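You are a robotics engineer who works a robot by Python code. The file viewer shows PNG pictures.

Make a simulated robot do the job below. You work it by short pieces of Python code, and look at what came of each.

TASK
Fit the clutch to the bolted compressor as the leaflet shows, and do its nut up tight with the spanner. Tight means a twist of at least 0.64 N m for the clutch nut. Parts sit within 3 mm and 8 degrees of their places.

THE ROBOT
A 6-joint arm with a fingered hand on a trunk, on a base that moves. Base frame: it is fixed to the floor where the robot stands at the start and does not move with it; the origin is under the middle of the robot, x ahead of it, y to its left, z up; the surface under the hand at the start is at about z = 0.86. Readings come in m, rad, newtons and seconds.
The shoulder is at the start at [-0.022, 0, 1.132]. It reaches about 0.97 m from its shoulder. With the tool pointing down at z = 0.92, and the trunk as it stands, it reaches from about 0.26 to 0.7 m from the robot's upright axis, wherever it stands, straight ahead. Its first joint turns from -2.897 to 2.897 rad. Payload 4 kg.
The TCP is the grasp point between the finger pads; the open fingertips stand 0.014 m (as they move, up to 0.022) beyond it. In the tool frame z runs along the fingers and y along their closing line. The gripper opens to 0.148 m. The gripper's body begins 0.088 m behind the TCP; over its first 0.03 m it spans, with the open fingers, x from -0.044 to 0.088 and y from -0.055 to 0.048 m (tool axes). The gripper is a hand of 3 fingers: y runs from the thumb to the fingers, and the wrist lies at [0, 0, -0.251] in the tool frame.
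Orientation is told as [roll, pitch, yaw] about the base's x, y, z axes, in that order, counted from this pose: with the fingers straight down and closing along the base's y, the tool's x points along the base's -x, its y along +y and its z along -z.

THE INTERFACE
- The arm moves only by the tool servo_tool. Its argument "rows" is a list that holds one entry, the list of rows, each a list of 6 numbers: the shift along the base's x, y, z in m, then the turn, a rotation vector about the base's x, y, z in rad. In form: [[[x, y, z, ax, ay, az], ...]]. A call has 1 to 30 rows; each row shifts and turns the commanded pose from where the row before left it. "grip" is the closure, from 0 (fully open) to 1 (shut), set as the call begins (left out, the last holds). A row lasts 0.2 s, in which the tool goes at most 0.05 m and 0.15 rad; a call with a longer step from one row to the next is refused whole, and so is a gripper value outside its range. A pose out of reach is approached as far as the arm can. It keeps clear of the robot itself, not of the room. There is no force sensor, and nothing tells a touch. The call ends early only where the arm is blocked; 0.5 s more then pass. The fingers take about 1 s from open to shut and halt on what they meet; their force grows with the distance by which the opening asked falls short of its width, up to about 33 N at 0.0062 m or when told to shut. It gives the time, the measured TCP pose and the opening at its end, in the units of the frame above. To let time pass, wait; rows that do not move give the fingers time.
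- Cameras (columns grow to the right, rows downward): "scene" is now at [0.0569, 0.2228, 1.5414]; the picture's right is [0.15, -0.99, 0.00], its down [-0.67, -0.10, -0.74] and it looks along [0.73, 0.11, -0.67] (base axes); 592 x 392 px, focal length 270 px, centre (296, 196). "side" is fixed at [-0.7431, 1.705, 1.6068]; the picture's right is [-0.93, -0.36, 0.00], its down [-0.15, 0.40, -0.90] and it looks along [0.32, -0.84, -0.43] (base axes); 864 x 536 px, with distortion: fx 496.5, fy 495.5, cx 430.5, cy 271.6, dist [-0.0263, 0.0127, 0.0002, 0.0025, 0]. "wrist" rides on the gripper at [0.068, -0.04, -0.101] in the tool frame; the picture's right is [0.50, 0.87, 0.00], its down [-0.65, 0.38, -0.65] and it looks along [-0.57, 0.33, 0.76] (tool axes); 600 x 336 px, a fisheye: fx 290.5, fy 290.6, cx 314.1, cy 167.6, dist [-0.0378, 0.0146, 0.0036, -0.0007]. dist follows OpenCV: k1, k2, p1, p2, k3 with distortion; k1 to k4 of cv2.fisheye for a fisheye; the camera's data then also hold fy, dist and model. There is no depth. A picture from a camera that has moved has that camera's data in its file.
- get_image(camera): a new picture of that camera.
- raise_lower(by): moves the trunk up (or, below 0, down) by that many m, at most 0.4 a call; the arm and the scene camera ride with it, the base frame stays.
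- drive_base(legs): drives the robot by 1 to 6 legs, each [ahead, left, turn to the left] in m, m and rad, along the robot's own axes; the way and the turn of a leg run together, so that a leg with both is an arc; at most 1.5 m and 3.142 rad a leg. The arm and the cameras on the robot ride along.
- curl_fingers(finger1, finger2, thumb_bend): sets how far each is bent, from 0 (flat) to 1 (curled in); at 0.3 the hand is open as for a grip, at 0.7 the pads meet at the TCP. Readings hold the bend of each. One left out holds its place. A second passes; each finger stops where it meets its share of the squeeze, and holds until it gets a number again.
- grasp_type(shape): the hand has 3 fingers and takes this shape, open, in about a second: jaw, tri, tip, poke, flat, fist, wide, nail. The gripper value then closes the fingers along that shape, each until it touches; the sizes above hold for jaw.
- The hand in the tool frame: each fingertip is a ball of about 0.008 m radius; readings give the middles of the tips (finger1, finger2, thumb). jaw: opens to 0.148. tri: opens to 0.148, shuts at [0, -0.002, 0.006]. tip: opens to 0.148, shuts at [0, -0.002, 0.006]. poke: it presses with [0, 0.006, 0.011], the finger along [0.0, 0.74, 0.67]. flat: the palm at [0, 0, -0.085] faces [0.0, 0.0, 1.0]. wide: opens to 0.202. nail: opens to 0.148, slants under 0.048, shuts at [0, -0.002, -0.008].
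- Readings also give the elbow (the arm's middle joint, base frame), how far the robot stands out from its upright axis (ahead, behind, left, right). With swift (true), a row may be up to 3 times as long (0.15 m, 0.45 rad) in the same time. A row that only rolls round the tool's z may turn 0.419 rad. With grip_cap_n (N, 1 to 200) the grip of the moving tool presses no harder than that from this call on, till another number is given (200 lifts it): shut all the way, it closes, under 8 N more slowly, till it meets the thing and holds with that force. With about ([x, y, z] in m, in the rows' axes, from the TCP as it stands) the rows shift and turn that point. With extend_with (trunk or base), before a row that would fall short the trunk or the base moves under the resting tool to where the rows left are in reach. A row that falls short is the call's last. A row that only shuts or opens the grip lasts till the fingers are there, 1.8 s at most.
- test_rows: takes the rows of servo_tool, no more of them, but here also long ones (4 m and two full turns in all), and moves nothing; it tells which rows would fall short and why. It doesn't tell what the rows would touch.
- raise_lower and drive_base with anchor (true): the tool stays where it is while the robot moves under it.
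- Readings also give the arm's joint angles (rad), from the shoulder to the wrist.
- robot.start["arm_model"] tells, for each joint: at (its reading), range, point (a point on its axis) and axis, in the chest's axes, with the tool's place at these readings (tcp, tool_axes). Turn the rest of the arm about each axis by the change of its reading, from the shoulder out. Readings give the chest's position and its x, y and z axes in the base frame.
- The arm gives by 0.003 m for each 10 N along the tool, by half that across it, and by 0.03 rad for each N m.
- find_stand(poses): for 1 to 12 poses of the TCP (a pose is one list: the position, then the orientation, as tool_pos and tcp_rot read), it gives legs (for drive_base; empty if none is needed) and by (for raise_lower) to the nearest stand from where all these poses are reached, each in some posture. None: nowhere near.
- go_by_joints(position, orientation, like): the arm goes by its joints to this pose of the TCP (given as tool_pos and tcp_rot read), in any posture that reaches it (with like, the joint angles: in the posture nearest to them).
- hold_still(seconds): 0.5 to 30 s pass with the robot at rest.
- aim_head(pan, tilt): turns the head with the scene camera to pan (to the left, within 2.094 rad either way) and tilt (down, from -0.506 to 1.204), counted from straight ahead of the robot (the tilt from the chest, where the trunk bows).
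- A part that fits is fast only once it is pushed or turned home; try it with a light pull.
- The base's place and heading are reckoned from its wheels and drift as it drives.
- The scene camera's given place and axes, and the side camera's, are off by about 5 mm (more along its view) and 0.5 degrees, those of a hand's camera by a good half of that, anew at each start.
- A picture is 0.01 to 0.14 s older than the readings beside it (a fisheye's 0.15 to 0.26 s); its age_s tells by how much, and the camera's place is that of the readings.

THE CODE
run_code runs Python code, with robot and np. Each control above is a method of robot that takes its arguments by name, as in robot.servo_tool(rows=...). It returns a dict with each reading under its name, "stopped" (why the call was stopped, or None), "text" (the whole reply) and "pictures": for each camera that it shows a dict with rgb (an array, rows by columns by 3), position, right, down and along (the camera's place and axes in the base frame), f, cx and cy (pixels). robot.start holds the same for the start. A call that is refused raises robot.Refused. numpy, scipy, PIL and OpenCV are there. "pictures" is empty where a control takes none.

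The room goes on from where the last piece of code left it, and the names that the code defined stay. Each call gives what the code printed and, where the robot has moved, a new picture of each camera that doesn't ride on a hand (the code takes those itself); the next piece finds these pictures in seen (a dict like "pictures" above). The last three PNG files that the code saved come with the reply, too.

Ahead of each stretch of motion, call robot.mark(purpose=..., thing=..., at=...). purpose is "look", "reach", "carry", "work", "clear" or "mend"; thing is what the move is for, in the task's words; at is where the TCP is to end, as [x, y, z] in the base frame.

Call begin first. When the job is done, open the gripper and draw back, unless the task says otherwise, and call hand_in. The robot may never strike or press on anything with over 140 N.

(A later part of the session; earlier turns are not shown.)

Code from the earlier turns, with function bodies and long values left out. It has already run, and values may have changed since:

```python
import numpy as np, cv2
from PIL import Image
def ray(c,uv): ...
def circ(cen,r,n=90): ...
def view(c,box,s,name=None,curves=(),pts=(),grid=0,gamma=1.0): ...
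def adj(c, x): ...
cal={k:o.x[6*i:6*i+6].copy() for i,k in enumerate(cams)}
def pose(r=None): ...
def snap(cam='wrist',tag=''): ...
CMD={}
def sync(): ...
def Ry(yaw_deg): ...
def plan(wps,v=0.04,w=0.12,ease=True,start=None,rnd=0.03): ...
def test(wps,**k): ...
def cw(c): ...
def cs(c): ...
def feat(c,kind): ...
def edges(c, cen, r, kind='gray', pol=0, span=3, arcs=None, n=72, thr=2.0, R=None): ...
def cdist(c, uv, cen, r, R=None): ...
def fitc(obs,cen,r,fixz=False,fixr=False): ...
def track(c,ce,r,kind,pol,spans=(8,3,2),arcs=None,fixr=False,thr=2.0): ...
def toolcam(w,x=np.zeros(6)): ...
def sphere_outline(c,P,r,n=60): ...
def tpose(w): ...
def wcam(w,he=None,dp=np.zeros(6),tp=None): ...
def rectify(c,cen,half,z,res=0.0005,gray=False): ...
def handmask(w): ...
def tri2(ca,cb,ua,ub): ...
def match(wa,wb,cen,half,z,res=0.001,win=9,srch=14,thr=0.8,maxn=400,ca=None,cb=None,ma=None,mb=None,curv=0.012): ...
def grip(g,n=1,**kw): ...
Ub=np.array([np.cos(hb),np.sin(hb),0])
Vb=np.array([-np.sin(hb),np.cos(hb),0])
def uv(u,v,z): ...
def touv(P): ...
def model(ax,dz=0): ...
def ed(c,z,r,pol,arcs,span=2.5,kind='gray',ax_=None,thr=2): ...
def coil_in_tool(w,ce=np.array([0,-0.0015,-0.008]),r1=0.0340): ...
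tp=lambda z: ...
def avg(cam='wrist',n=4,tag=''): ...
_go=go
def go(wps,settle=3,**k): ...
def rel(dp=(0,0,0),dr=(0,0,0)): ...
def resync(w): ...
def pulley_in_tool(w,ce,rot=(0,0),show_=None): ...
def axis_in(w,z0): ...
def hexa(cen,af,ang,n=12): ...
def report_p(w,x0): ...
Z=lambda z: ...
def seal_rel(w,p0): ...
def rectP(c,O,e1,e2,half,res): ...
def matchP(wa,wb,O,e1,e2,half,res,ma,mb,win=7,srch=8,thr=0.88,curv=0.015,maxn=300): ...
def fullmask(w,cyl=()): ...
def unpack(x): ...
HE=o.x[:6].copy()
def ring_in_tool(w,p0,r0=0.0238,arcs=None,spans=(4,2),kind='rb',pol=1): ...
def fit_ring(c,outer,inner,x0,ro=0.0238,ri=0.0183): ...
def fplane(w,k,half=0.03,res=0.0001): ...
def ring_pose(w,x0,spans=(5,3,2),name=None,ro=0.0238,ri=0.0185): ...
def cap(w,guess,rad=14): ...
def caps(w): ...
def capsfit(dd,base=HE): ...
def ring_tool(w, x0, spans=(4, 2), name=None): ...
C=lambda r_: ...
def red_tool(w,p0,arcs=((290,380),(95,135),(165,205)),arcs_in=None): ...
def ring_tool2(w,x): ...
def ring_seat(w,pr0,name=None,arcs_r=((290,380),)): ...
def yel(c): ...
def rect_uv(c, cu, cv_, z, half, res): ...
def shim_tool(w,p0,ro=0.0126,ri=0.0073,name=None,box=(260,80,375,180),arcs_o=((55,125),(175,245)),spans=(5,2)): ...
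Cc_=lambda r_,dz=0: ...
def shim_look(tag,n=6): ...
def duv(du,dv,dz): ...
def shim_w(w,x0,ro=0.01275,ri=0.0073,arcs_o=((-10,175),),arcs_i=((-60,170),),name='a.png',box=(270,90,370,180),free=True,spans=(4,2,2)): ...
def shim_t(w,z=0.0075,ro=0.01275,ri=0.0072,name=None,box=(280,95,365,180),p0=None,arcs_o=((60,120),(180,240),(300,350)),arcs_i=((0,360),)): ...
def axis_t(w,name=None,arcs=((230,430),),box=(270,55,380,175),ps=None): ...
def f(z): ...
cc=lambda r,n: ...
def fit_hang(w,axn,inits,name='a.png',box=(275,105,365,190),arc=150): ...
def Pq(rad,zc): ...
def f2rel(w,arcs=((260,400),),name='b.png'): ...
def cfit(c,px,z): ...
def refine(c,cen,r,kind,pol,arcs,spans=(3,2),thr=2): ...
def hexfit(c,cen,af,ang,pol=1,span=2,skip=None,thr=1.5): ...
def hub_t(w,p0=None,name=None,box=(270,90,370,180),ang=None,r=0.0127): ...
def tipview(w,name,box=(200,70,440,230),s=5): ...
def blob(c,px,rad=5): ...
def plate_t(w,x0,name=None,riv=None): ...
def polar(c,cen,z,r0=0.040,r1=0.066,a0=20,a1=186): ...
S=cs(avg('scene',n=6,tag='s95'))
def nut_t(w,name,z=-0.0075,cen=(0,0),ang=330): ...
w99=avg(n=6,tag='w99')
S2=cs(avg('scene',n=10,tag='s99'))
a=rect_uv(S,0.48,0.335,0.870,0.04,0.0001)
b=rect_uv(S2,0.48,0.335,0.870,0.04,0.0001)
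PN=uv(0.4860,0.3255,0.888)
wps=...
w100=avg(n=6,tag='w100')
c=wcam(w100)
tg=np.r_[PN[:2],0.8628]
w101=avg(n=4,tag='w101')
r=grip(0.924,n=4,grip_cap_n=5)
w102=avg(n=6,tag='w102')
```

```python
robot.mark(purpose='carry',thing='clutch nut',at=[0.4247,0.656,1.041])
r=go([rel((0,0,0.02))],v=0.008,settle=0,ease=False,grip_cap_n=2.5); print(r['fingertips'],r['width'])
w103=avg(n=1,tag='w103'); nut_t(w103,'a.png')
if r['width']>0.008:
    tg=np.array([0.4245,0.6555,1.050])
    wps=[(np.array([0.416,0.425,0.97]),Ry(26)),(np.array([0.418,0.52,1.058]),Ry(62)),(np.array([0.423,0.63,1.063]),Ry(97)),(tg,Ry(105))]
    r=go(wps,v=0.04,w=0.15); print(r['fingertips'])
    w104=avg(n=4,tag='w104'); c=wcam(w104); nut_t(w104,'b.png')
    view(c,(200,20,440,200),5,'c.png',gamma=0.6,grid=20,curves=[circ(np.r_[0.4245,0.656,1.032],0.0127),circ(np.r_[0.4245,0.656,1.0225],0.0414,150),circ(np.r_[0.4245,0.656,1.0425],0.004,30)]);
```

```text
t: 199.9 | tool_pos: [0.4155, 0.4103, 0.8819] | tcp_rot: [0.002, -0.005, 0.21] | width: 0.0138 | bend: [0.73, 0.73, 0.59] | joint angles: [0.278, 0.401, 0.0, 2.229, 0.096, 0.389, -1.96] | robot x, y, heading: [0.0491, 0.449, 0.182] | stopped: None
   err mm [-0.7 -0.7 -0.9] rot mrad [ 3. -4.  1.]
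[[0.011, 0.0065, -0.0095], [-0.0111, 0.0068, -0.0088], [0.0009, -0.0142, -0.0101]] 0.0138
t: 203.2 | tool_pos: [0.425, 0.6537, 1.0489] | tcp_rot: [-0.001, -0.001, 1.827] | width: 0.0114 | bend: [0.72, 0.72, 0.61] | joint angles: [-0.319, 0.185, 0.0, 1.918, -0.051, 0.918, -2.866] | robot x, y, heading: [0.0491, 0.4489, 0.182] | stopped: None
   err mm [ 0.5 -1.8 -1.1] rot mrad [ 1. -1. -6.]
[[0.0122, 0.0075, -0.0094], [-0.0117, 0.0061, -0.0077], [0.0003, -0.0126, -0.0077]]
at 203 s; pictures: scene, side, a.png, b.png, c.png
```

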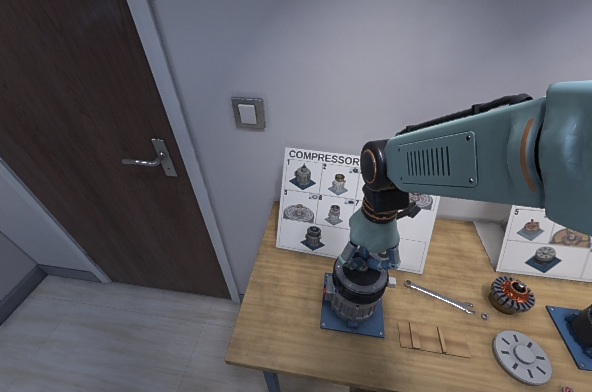

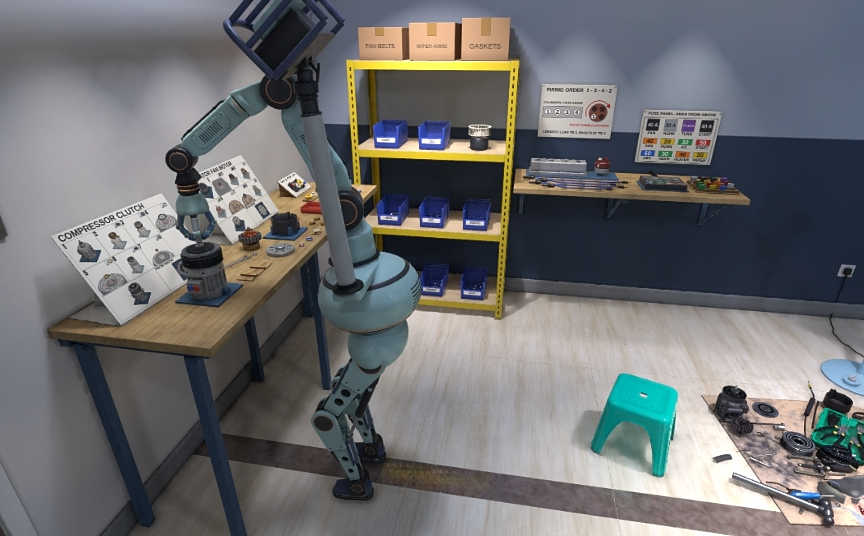

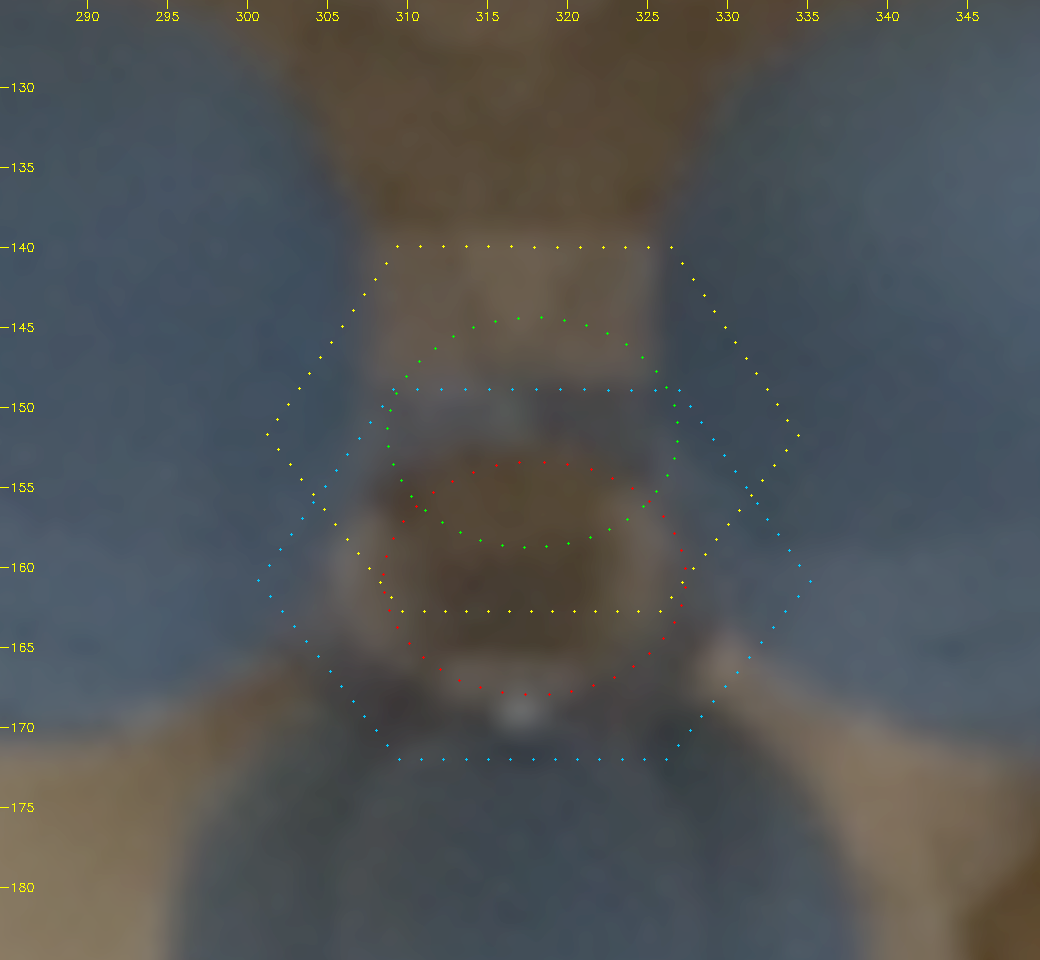

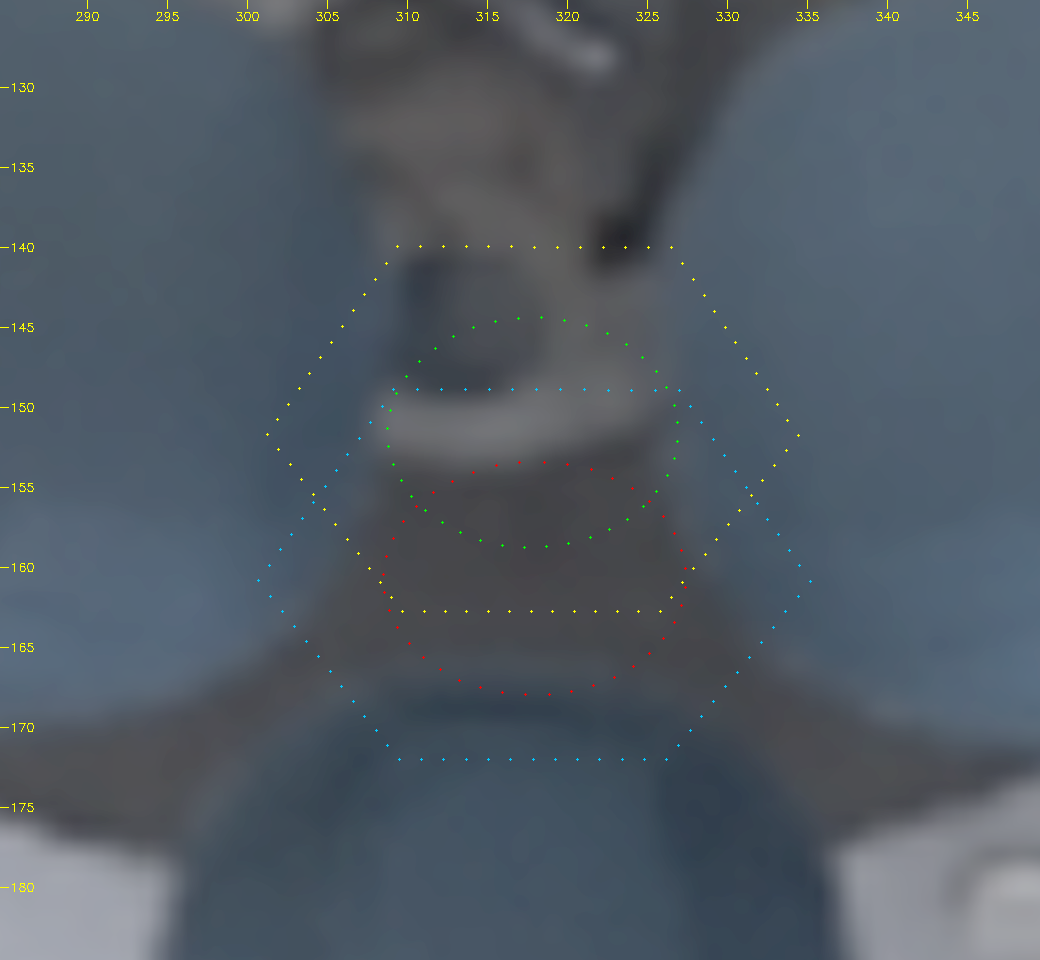

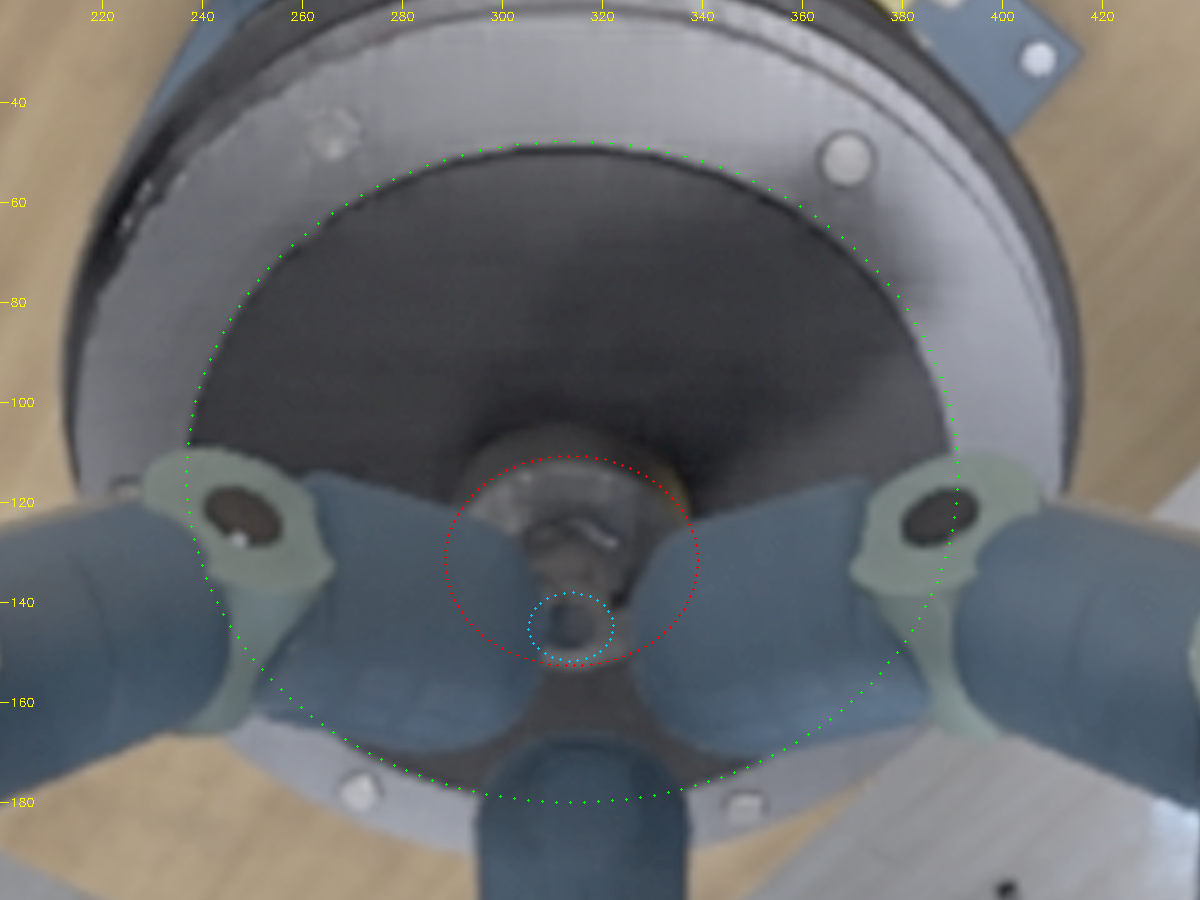

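```python
S3=cs(avg('scene',n=10,tag='s104'))
def rect_uv(c,cu,cv_,z,half,res,step=None):
    im,f,q=rectP(c,uv(cu,cv_,z),-Vb,-Ub,half,res); im=(255*(im/255.)**0.75).astype(np.uint8); n=len(im)
    step=step or (0.005 if res<0.00016 else 0.02)
    for val in np.arange(np.ceil((cv_-half)/step),(cv_+half)/step)*step:
        X=int((cv_-val)/res+(n-1)/2); cv2.line(im,(X,0),(X,10),(255,255,0),1); cv2.putText(im,'%d'%round(val*1000),(X-12,22),0,0.38,(255,255,0),1)
    for val in np.arange(np.ceil((cu-half)/step),(cu+half)/step)*step:
        Y=int((cu-val)/res+(n-1)/2); cv2.line(im,(0,Y),(10,Y),(255,255,0),1); cv2.putText(im,'%d'%round(val*1000),(12,Y+4),0,0.38,(255,255,0),1)
    return im
Image.fromarray(rect_uv(S3,0.54,0.29,0.864,0.15,0.0003)).save('a.png')
Image.fromarray(rect_uv(S3,0.555,0.255,0.8665,0.04,0.0001)).save('b.png')
Image.fromarray(rect_uv(wcam(w100),0.54,0.29,0.864,0.15,0.0003)).save('c.png')
```

```text
at 203 s; pictures: a.png, b.png, c.png
```

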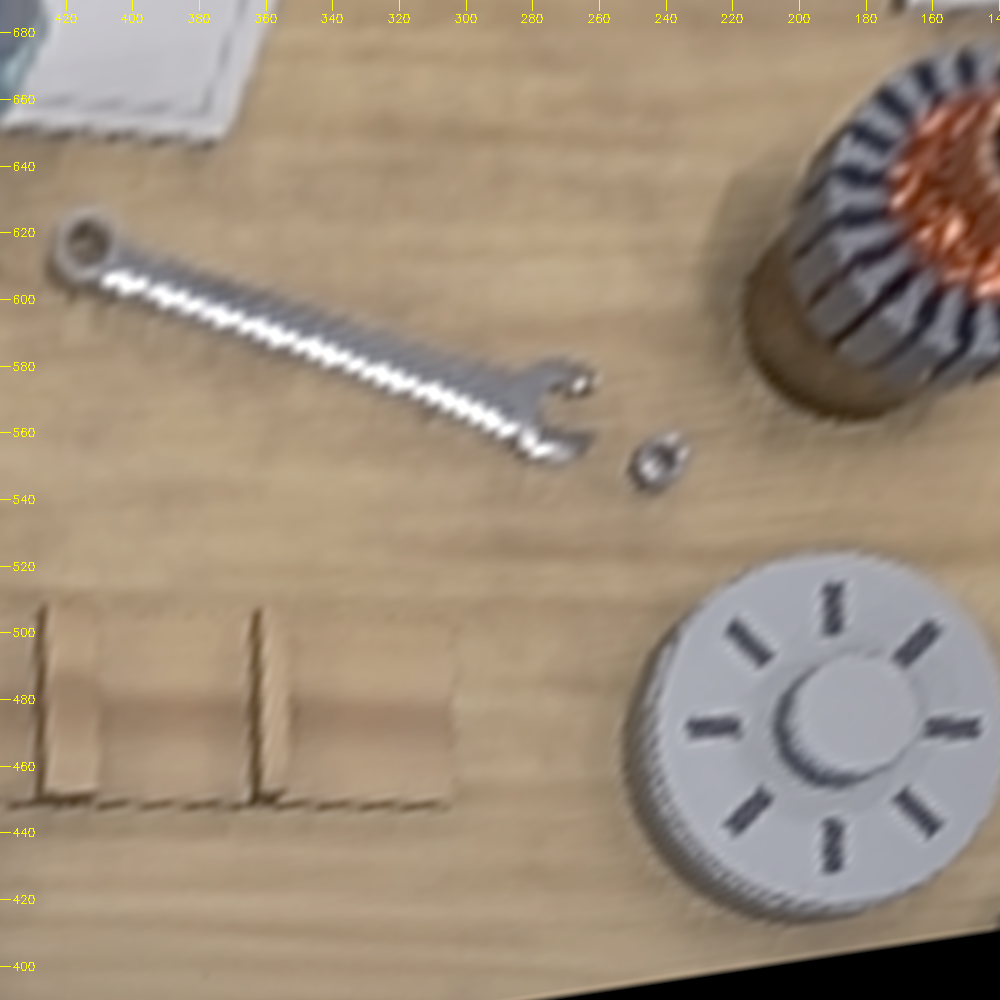

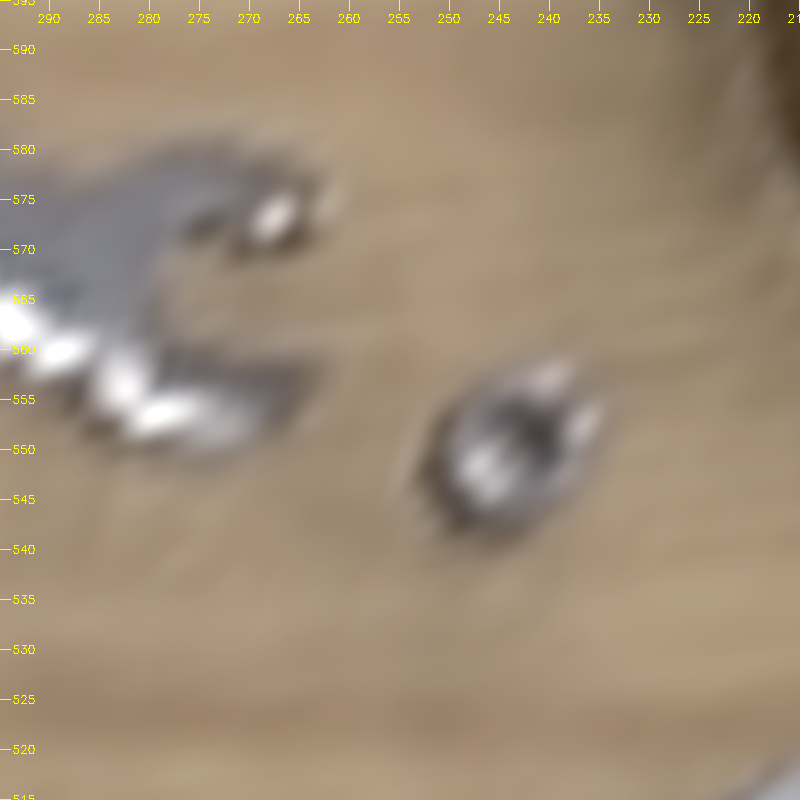

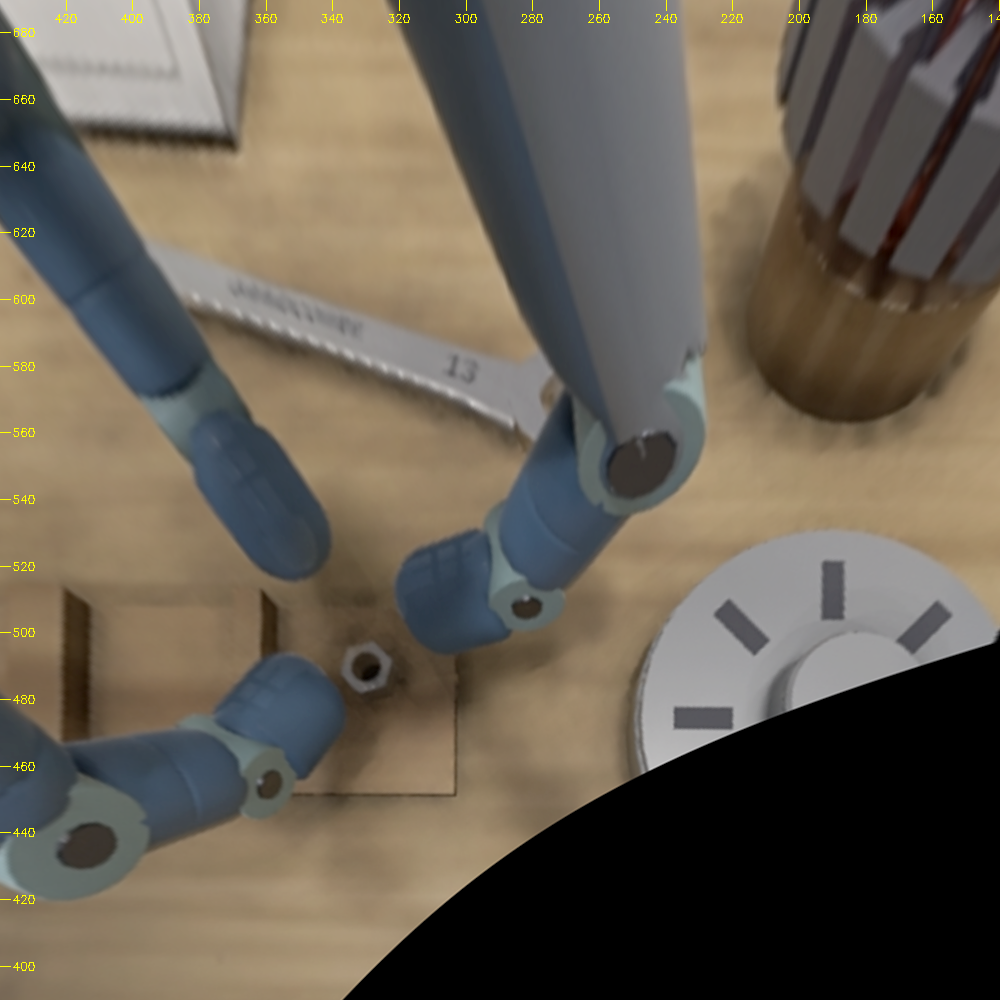

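```python
tc=toolcam(w100,HE)
e1=np.array([np.cos(np.radians(30)),np.sin(np.radians(30)),0]); n1=np.array([np.sin(np.radians(30)),-np.cos(np.radians(30)),0])
Image.fromarray(view(tc,(330,60,560,336),4,None,gamma=0.6,grid=20)).save('a.png')
for lat in (0.010,0.0125):
  for nm,q in (('distal pin',(406.5,115.5)),('middle pin',(483,140)),('middle rear',(512,145)),('distal rear',(423,112))):
    d=ray(tc,np.array([q]))[0]; t=(lat-tc['position']@n1)/(d@n1); X=tc['position']+d*t; print(lat,nm,'radial',round(X@e1,4),'z',round(X[2],4))
c=wcam(w100); cc=uv(0.595,0.186,0)
cur=[circ(np.r_[cc[:2],0.860],0.031),circ(np.r_[cc[:2],0.895],0.036),circ(np.r_[cc[:2],0.925],0.036),circ(np.r_[cc[:2],0.945],0.005,20)]
a=view(S3,(478,262,550,330),9,None,gamma=0.7,curves=cur)
SD=adj(avg('side',n=6),cal['sd']); b=view(SD,(228,215,275,259),13.9,None,gamma=0.7,curves=cur)
Image.fromarray(np.hstack([a[:610],b[:610]])).save('b.png')
view(c,(0,140,300,336),4,'c.png',gamma=0.7,curves=cur);
```

```text
0.01 distal pin radial 0.0421 z -0.0179
0.01 middle pin radial 0.0601 z -0.0447
0.01 middle rear radial 0.0668 z -0.0512
0.01 distal rear radial 0.0481 z -0.02
0.0125 distal pin radial 0.042 z -0.0215
0.0125 middle pin radial 0.0592 z -0.0472
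0.0125 middle rear radial 0.0656 z -0.0534
0.0125 distal rear radial 0.0477 z -0.0235
at 203 s; pictures: a.png, b.png, c.png
```

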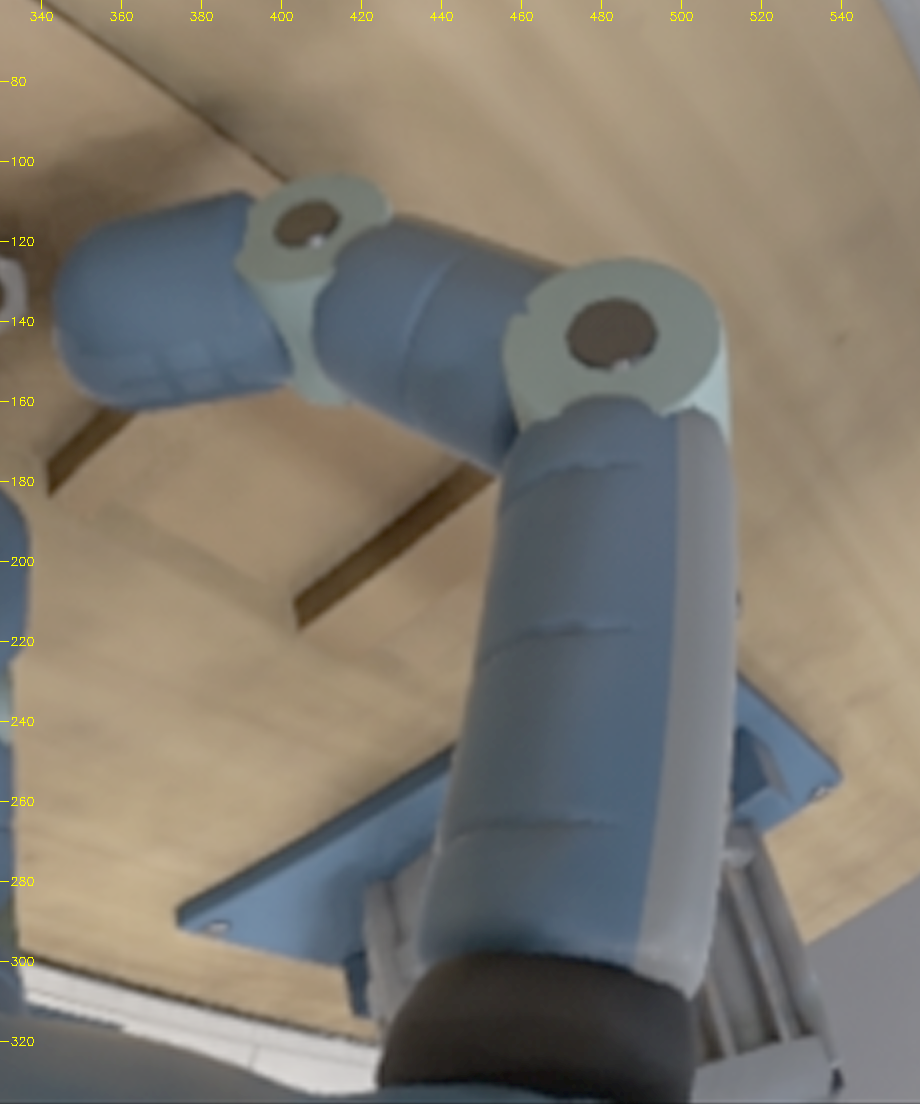

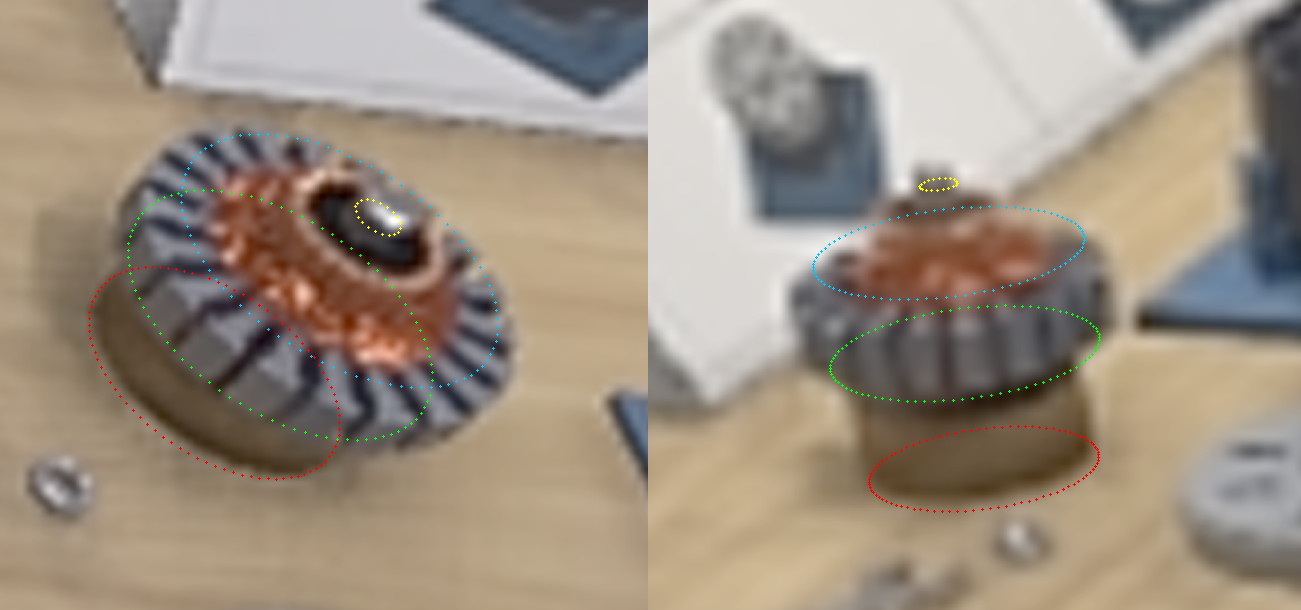

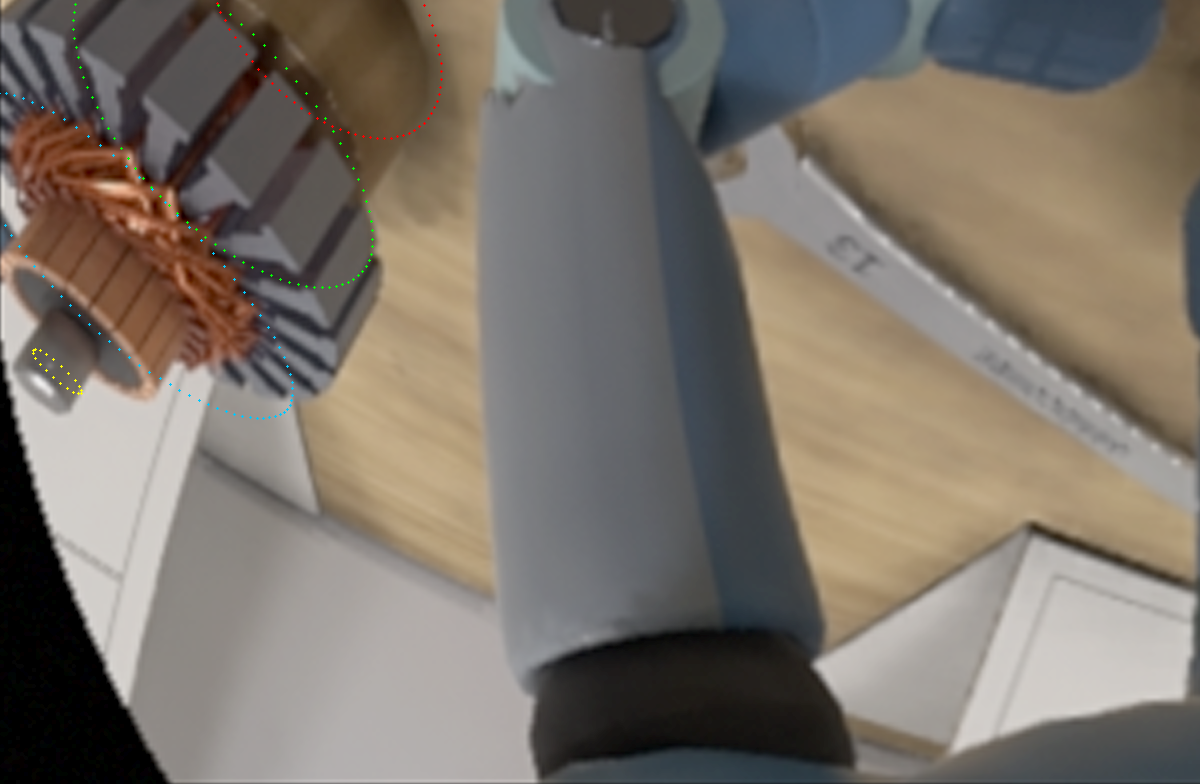

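```python
PN=uv(0.553,0.2455,0.886)
robot.mark(purpose='mend',thing='clutch nut',at=[float(PN[0]),float(PN[1]),0.860])
wps=[(np.array([0.425,0.645,1.066]),Ry(102)),(np.array([0.44,0.54,1.065]),Ry(62)),(uv(0.545,0.29,1.0),Ry(0)),(uv(0.551,0.250,0.94),Ry(-14)),(PN,Ry(-14))]
print(test(wps))
r=go(wps,v=0.04,w=0.15,grip=0.83,grip_cap_n=200); print(r['fingertips'])
w105=avg(n=6,tag='w105'); c=wcam(w105); print(touv(w105['tpm'][0]))
Image.fromarray(w105['rgb']).resize((1200,672),Image.BICUBIC).save('a.png')
Image.fromarray(rect_uv(c,0.553,0.244,0.8665,0.018,0.00005)).save('b.png')
Image.fromarray(rect_uv(c,0.553,0.28,0.864,0.08,0.00018)).save('c.png')
```

```text
every row is in reach
fingertips at the last pose, as now bent (base frame): [[0.487, 0.354, 0.895], [0.51, 0.348, 0.894], [0.493, 0.332, 0.894]]
None
t: 207.3 | tool_pos: [0.4988, 0.3452, 0.886] | tcp_rot: [-0.001, -0.002, -0.244] | width: 0.0248 | bend: [0.69, 0.68, 0.57] | joint angles: [0.394, 0.539, 0.0, 1.913, 0.086, 0.574, -1.607] | robot x, y, heading: [0.0491, 0.449, 0.182] | stopped: None
   err mm [1.8 0.2 0. ] rot mrad [-1. -2.  0.]
[[0.0177, 0.0101, -0.008], [-0.0183, 0.0105, -0.0082], [-0.0005, -0.0201, -0.0074]]
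[0.555  0.2455 0.8857]
at 207 s; pictures: scene, side, a.png, b.png, c.png
```

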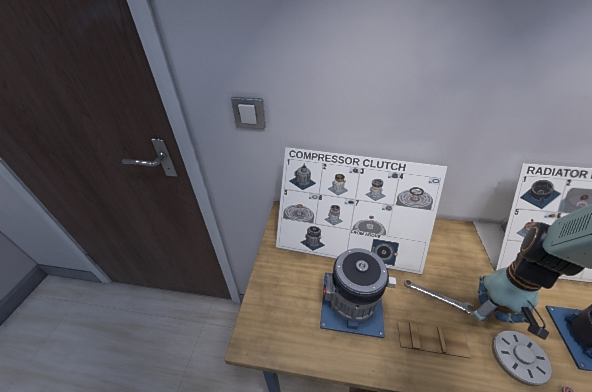

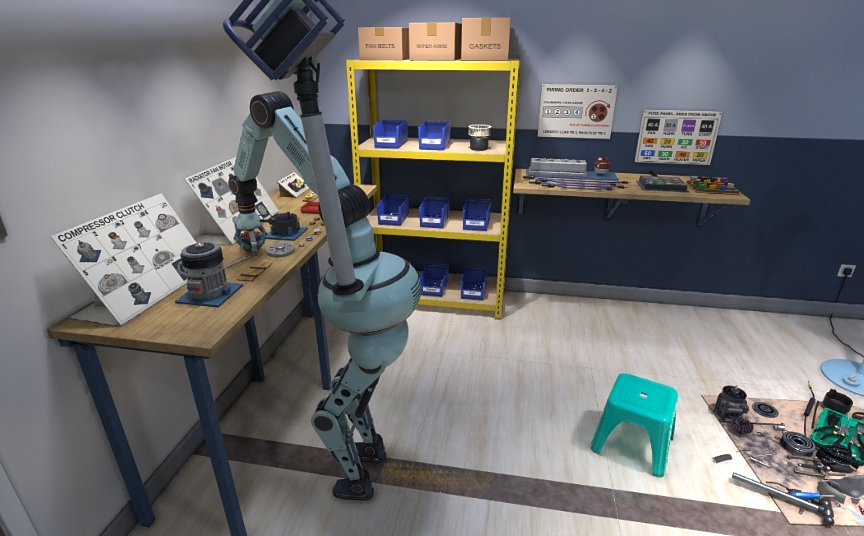

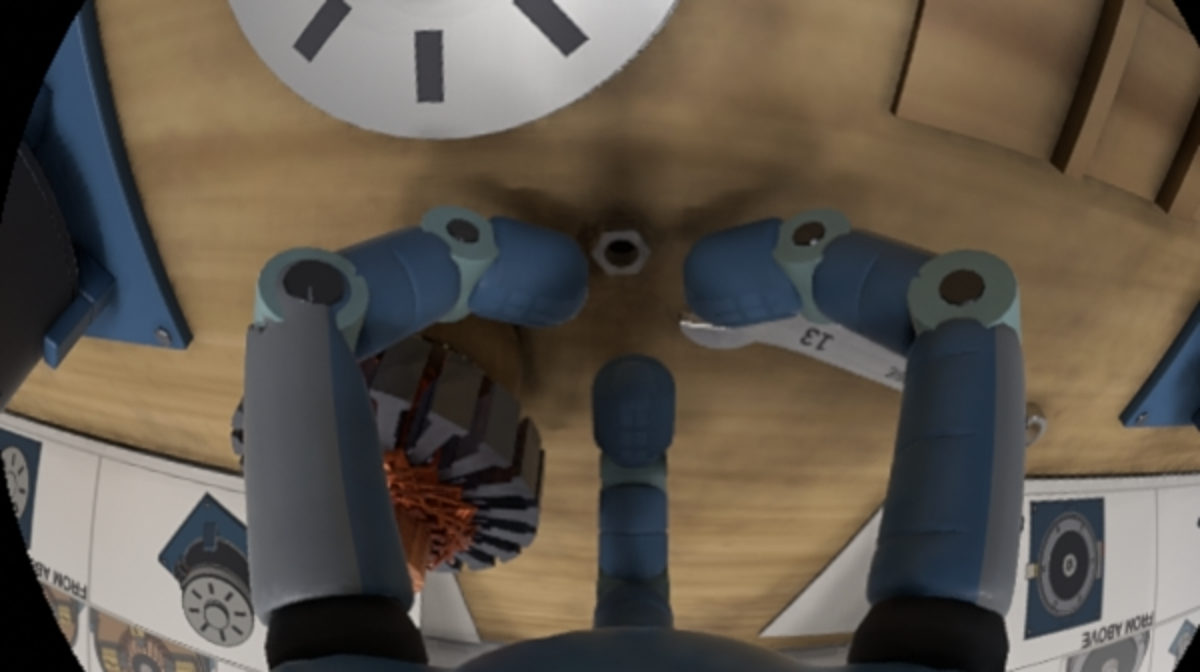

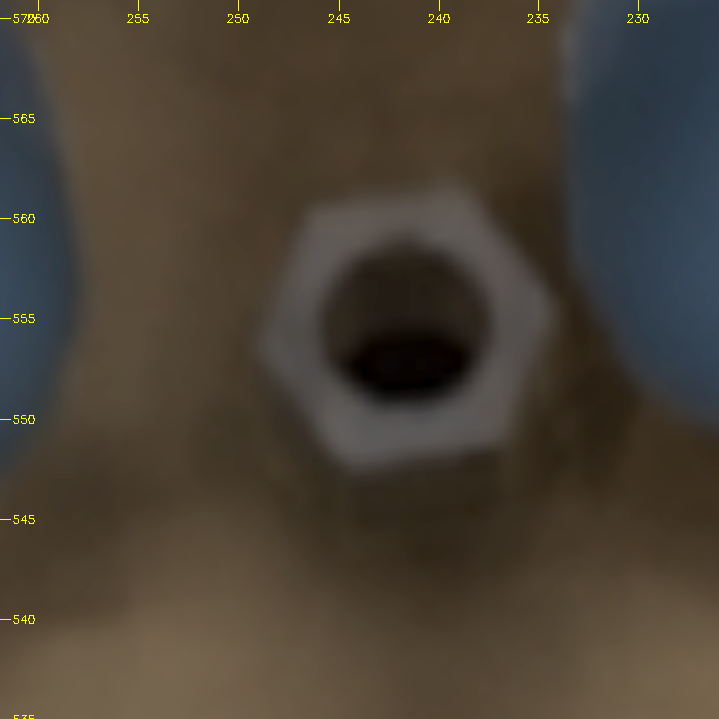

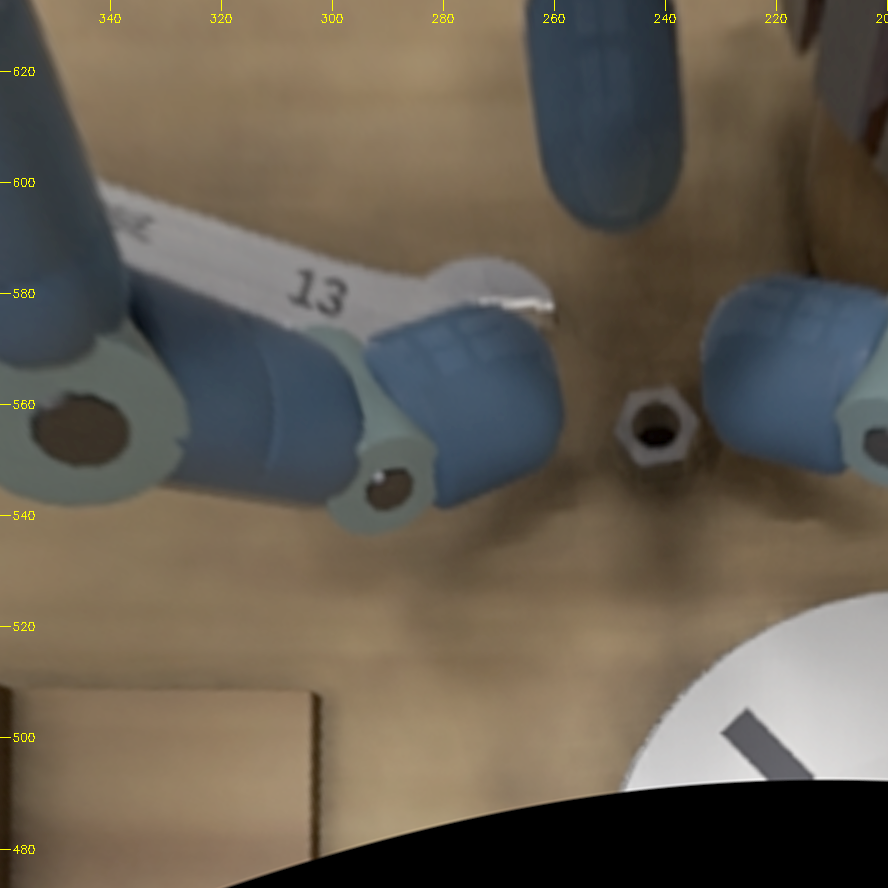

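```python
tg=CMD['p']+duv(-0.3,-3.4,0); tg[2]=0.8597
r=go([(tg+[0,0,0.012],Ry(-12.5)),(tg+[0,0,0.004],None),(tg,None)],v=0.008,settle=2); print(r['fingertips'])
w106=avg(n=4,tag='w106'); view(wcam(w106),(260,110,380,215),8,'a.png',gamma=0.6,grid=10);
r=grip(1.0,n=2,grip_cap_n=4)
w107=avg(n=6,tag='w107'); nut_t(w107,'b.png')
c=wcam(w105); Image.fromarray(rect_uv(c,0.50,0.36,0.8717,0.02,0.00005)).save('c.png')
```

```text
t: 208.8 | tool_pos: [0.4975, 0.3423, 0.8594] | tcp_rot: [-0.001, -0.002, -0.22] | width: 0.0249 | bend: [0.69, 0.68, 0.57] | joint angles: [0.401, 0.595, 0.0, 1.909, 0.096, 0.522, -1.646] | robot x, y, heading: [0.0491, 0.449, 0.182] | stopped: None
   err mm [ 0.1  0.7 -0.3] rot mrad [-1. -2. -2.]
[[0.0177, 0.0101, -0.008], [-0.0183, 0.0105, -0.0082], [-0.0005, -0.0201, -0.0074]]
t: 209.7 | tool_pos: [0.4976, 0.3419, 0.8618] | tcp_rot: [-0.001, -0.002, -0.22] | width: 0.0077 | bend: [0.72, 0.72, 0.62] | joint angles: [0.401, 0.595, 0.0, 1.909, 0.096, 0.522, -1.646] | robot x, y, heading: [0.0491, 0.449, 0.182] | stopped: None
   tips [[0.011, 0.0066, -0.0072], [-0.0111, 0.0072, -0.0078], [-0.0002, -0.0116, -0.0076]]
at 210 s; pictures: scene, side, a.png, b.png, c.png
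```

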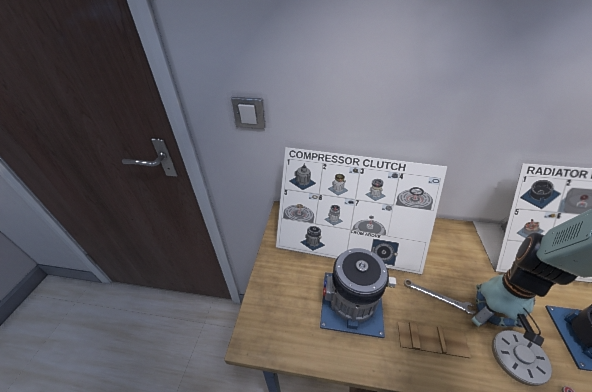

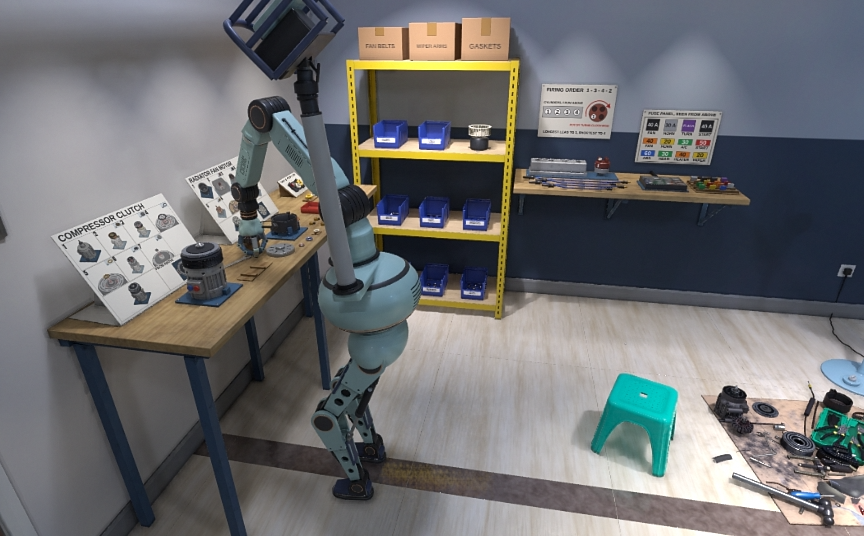

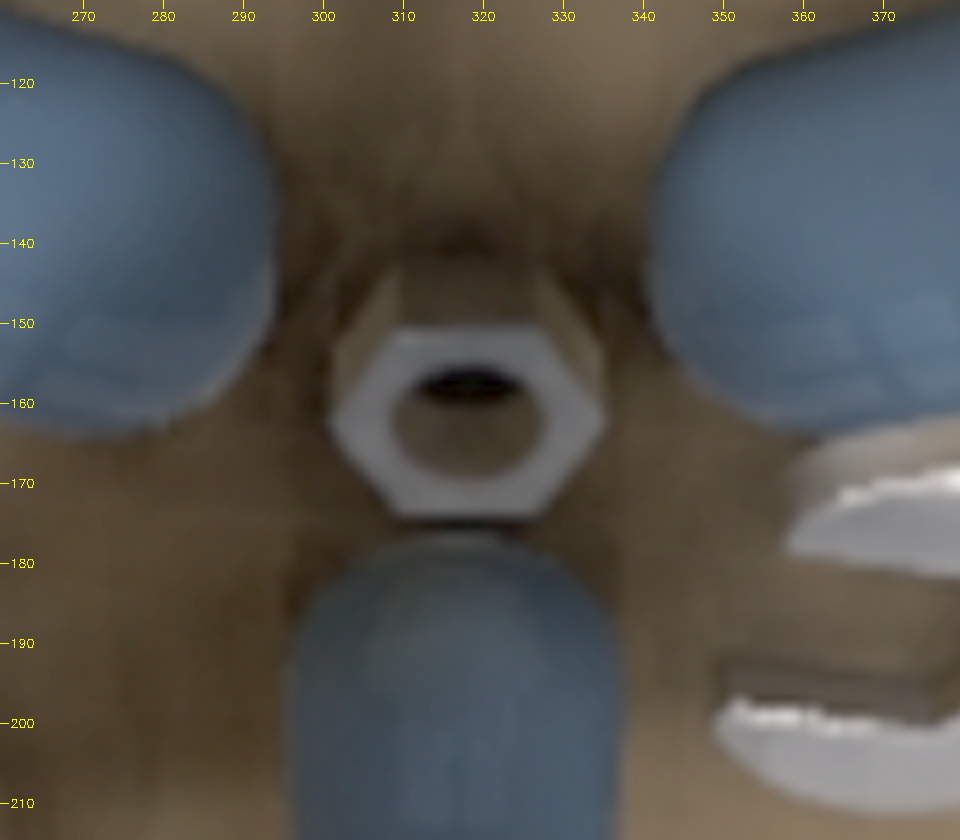

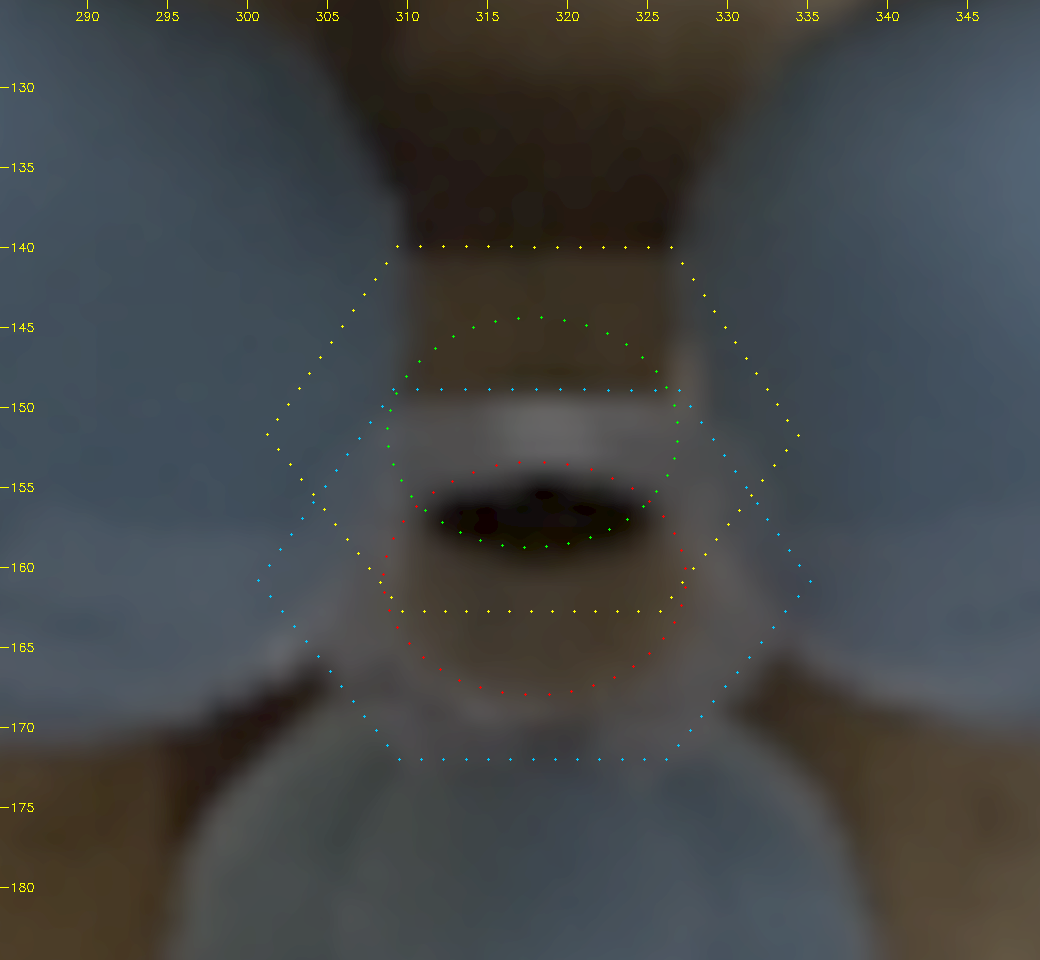

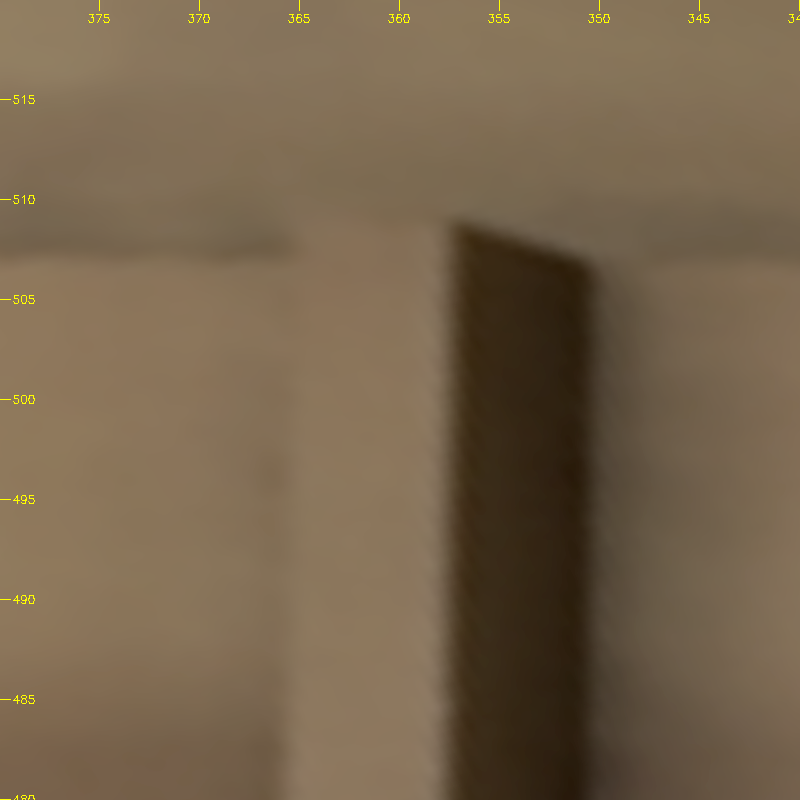

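```python
import inspect
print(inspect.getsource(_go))
w108=avg('wrist',4); wcam(w108); print(w108['tpm'])
nut_t(w108,'a.png')
Image.fromarray(w108['rgb']).resize((1200,672),Image.BICUBIC).save('b.png')
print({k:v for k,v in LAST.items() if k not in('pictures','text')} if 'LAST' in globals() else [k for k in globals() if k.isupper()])
```

```text
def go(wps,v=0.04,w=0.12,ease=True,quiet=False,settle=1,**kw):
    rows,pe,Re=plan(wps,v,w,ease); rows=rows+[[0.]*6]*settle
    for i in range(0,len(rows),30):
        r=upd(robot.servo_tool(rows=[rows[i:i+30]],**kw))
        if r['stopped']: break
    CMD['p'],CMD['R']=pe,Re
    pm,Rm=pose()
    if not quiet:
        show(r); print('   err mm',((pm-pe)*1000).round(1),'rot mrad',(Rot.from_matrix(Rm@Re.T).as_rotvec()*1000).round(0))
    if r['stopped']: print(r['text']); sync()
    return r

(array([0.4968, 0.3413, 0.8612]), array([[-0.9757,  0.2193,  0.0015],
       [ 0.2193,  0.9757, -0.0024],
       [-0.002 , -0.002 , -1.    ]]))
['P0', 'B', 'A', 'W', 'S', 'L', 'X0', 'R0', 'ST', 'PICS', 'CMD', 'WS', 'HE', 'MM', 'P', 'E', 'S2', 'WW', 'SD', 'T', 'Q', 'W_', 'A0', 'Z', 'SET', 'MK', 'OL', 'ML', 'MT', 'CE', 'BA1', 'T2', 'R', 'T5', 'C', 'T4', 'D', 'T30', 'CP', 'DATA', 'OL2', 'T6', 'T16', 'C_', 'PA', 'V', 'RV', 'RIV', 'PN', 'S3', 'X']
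at 210 s; pictures: a.png, b.png
```

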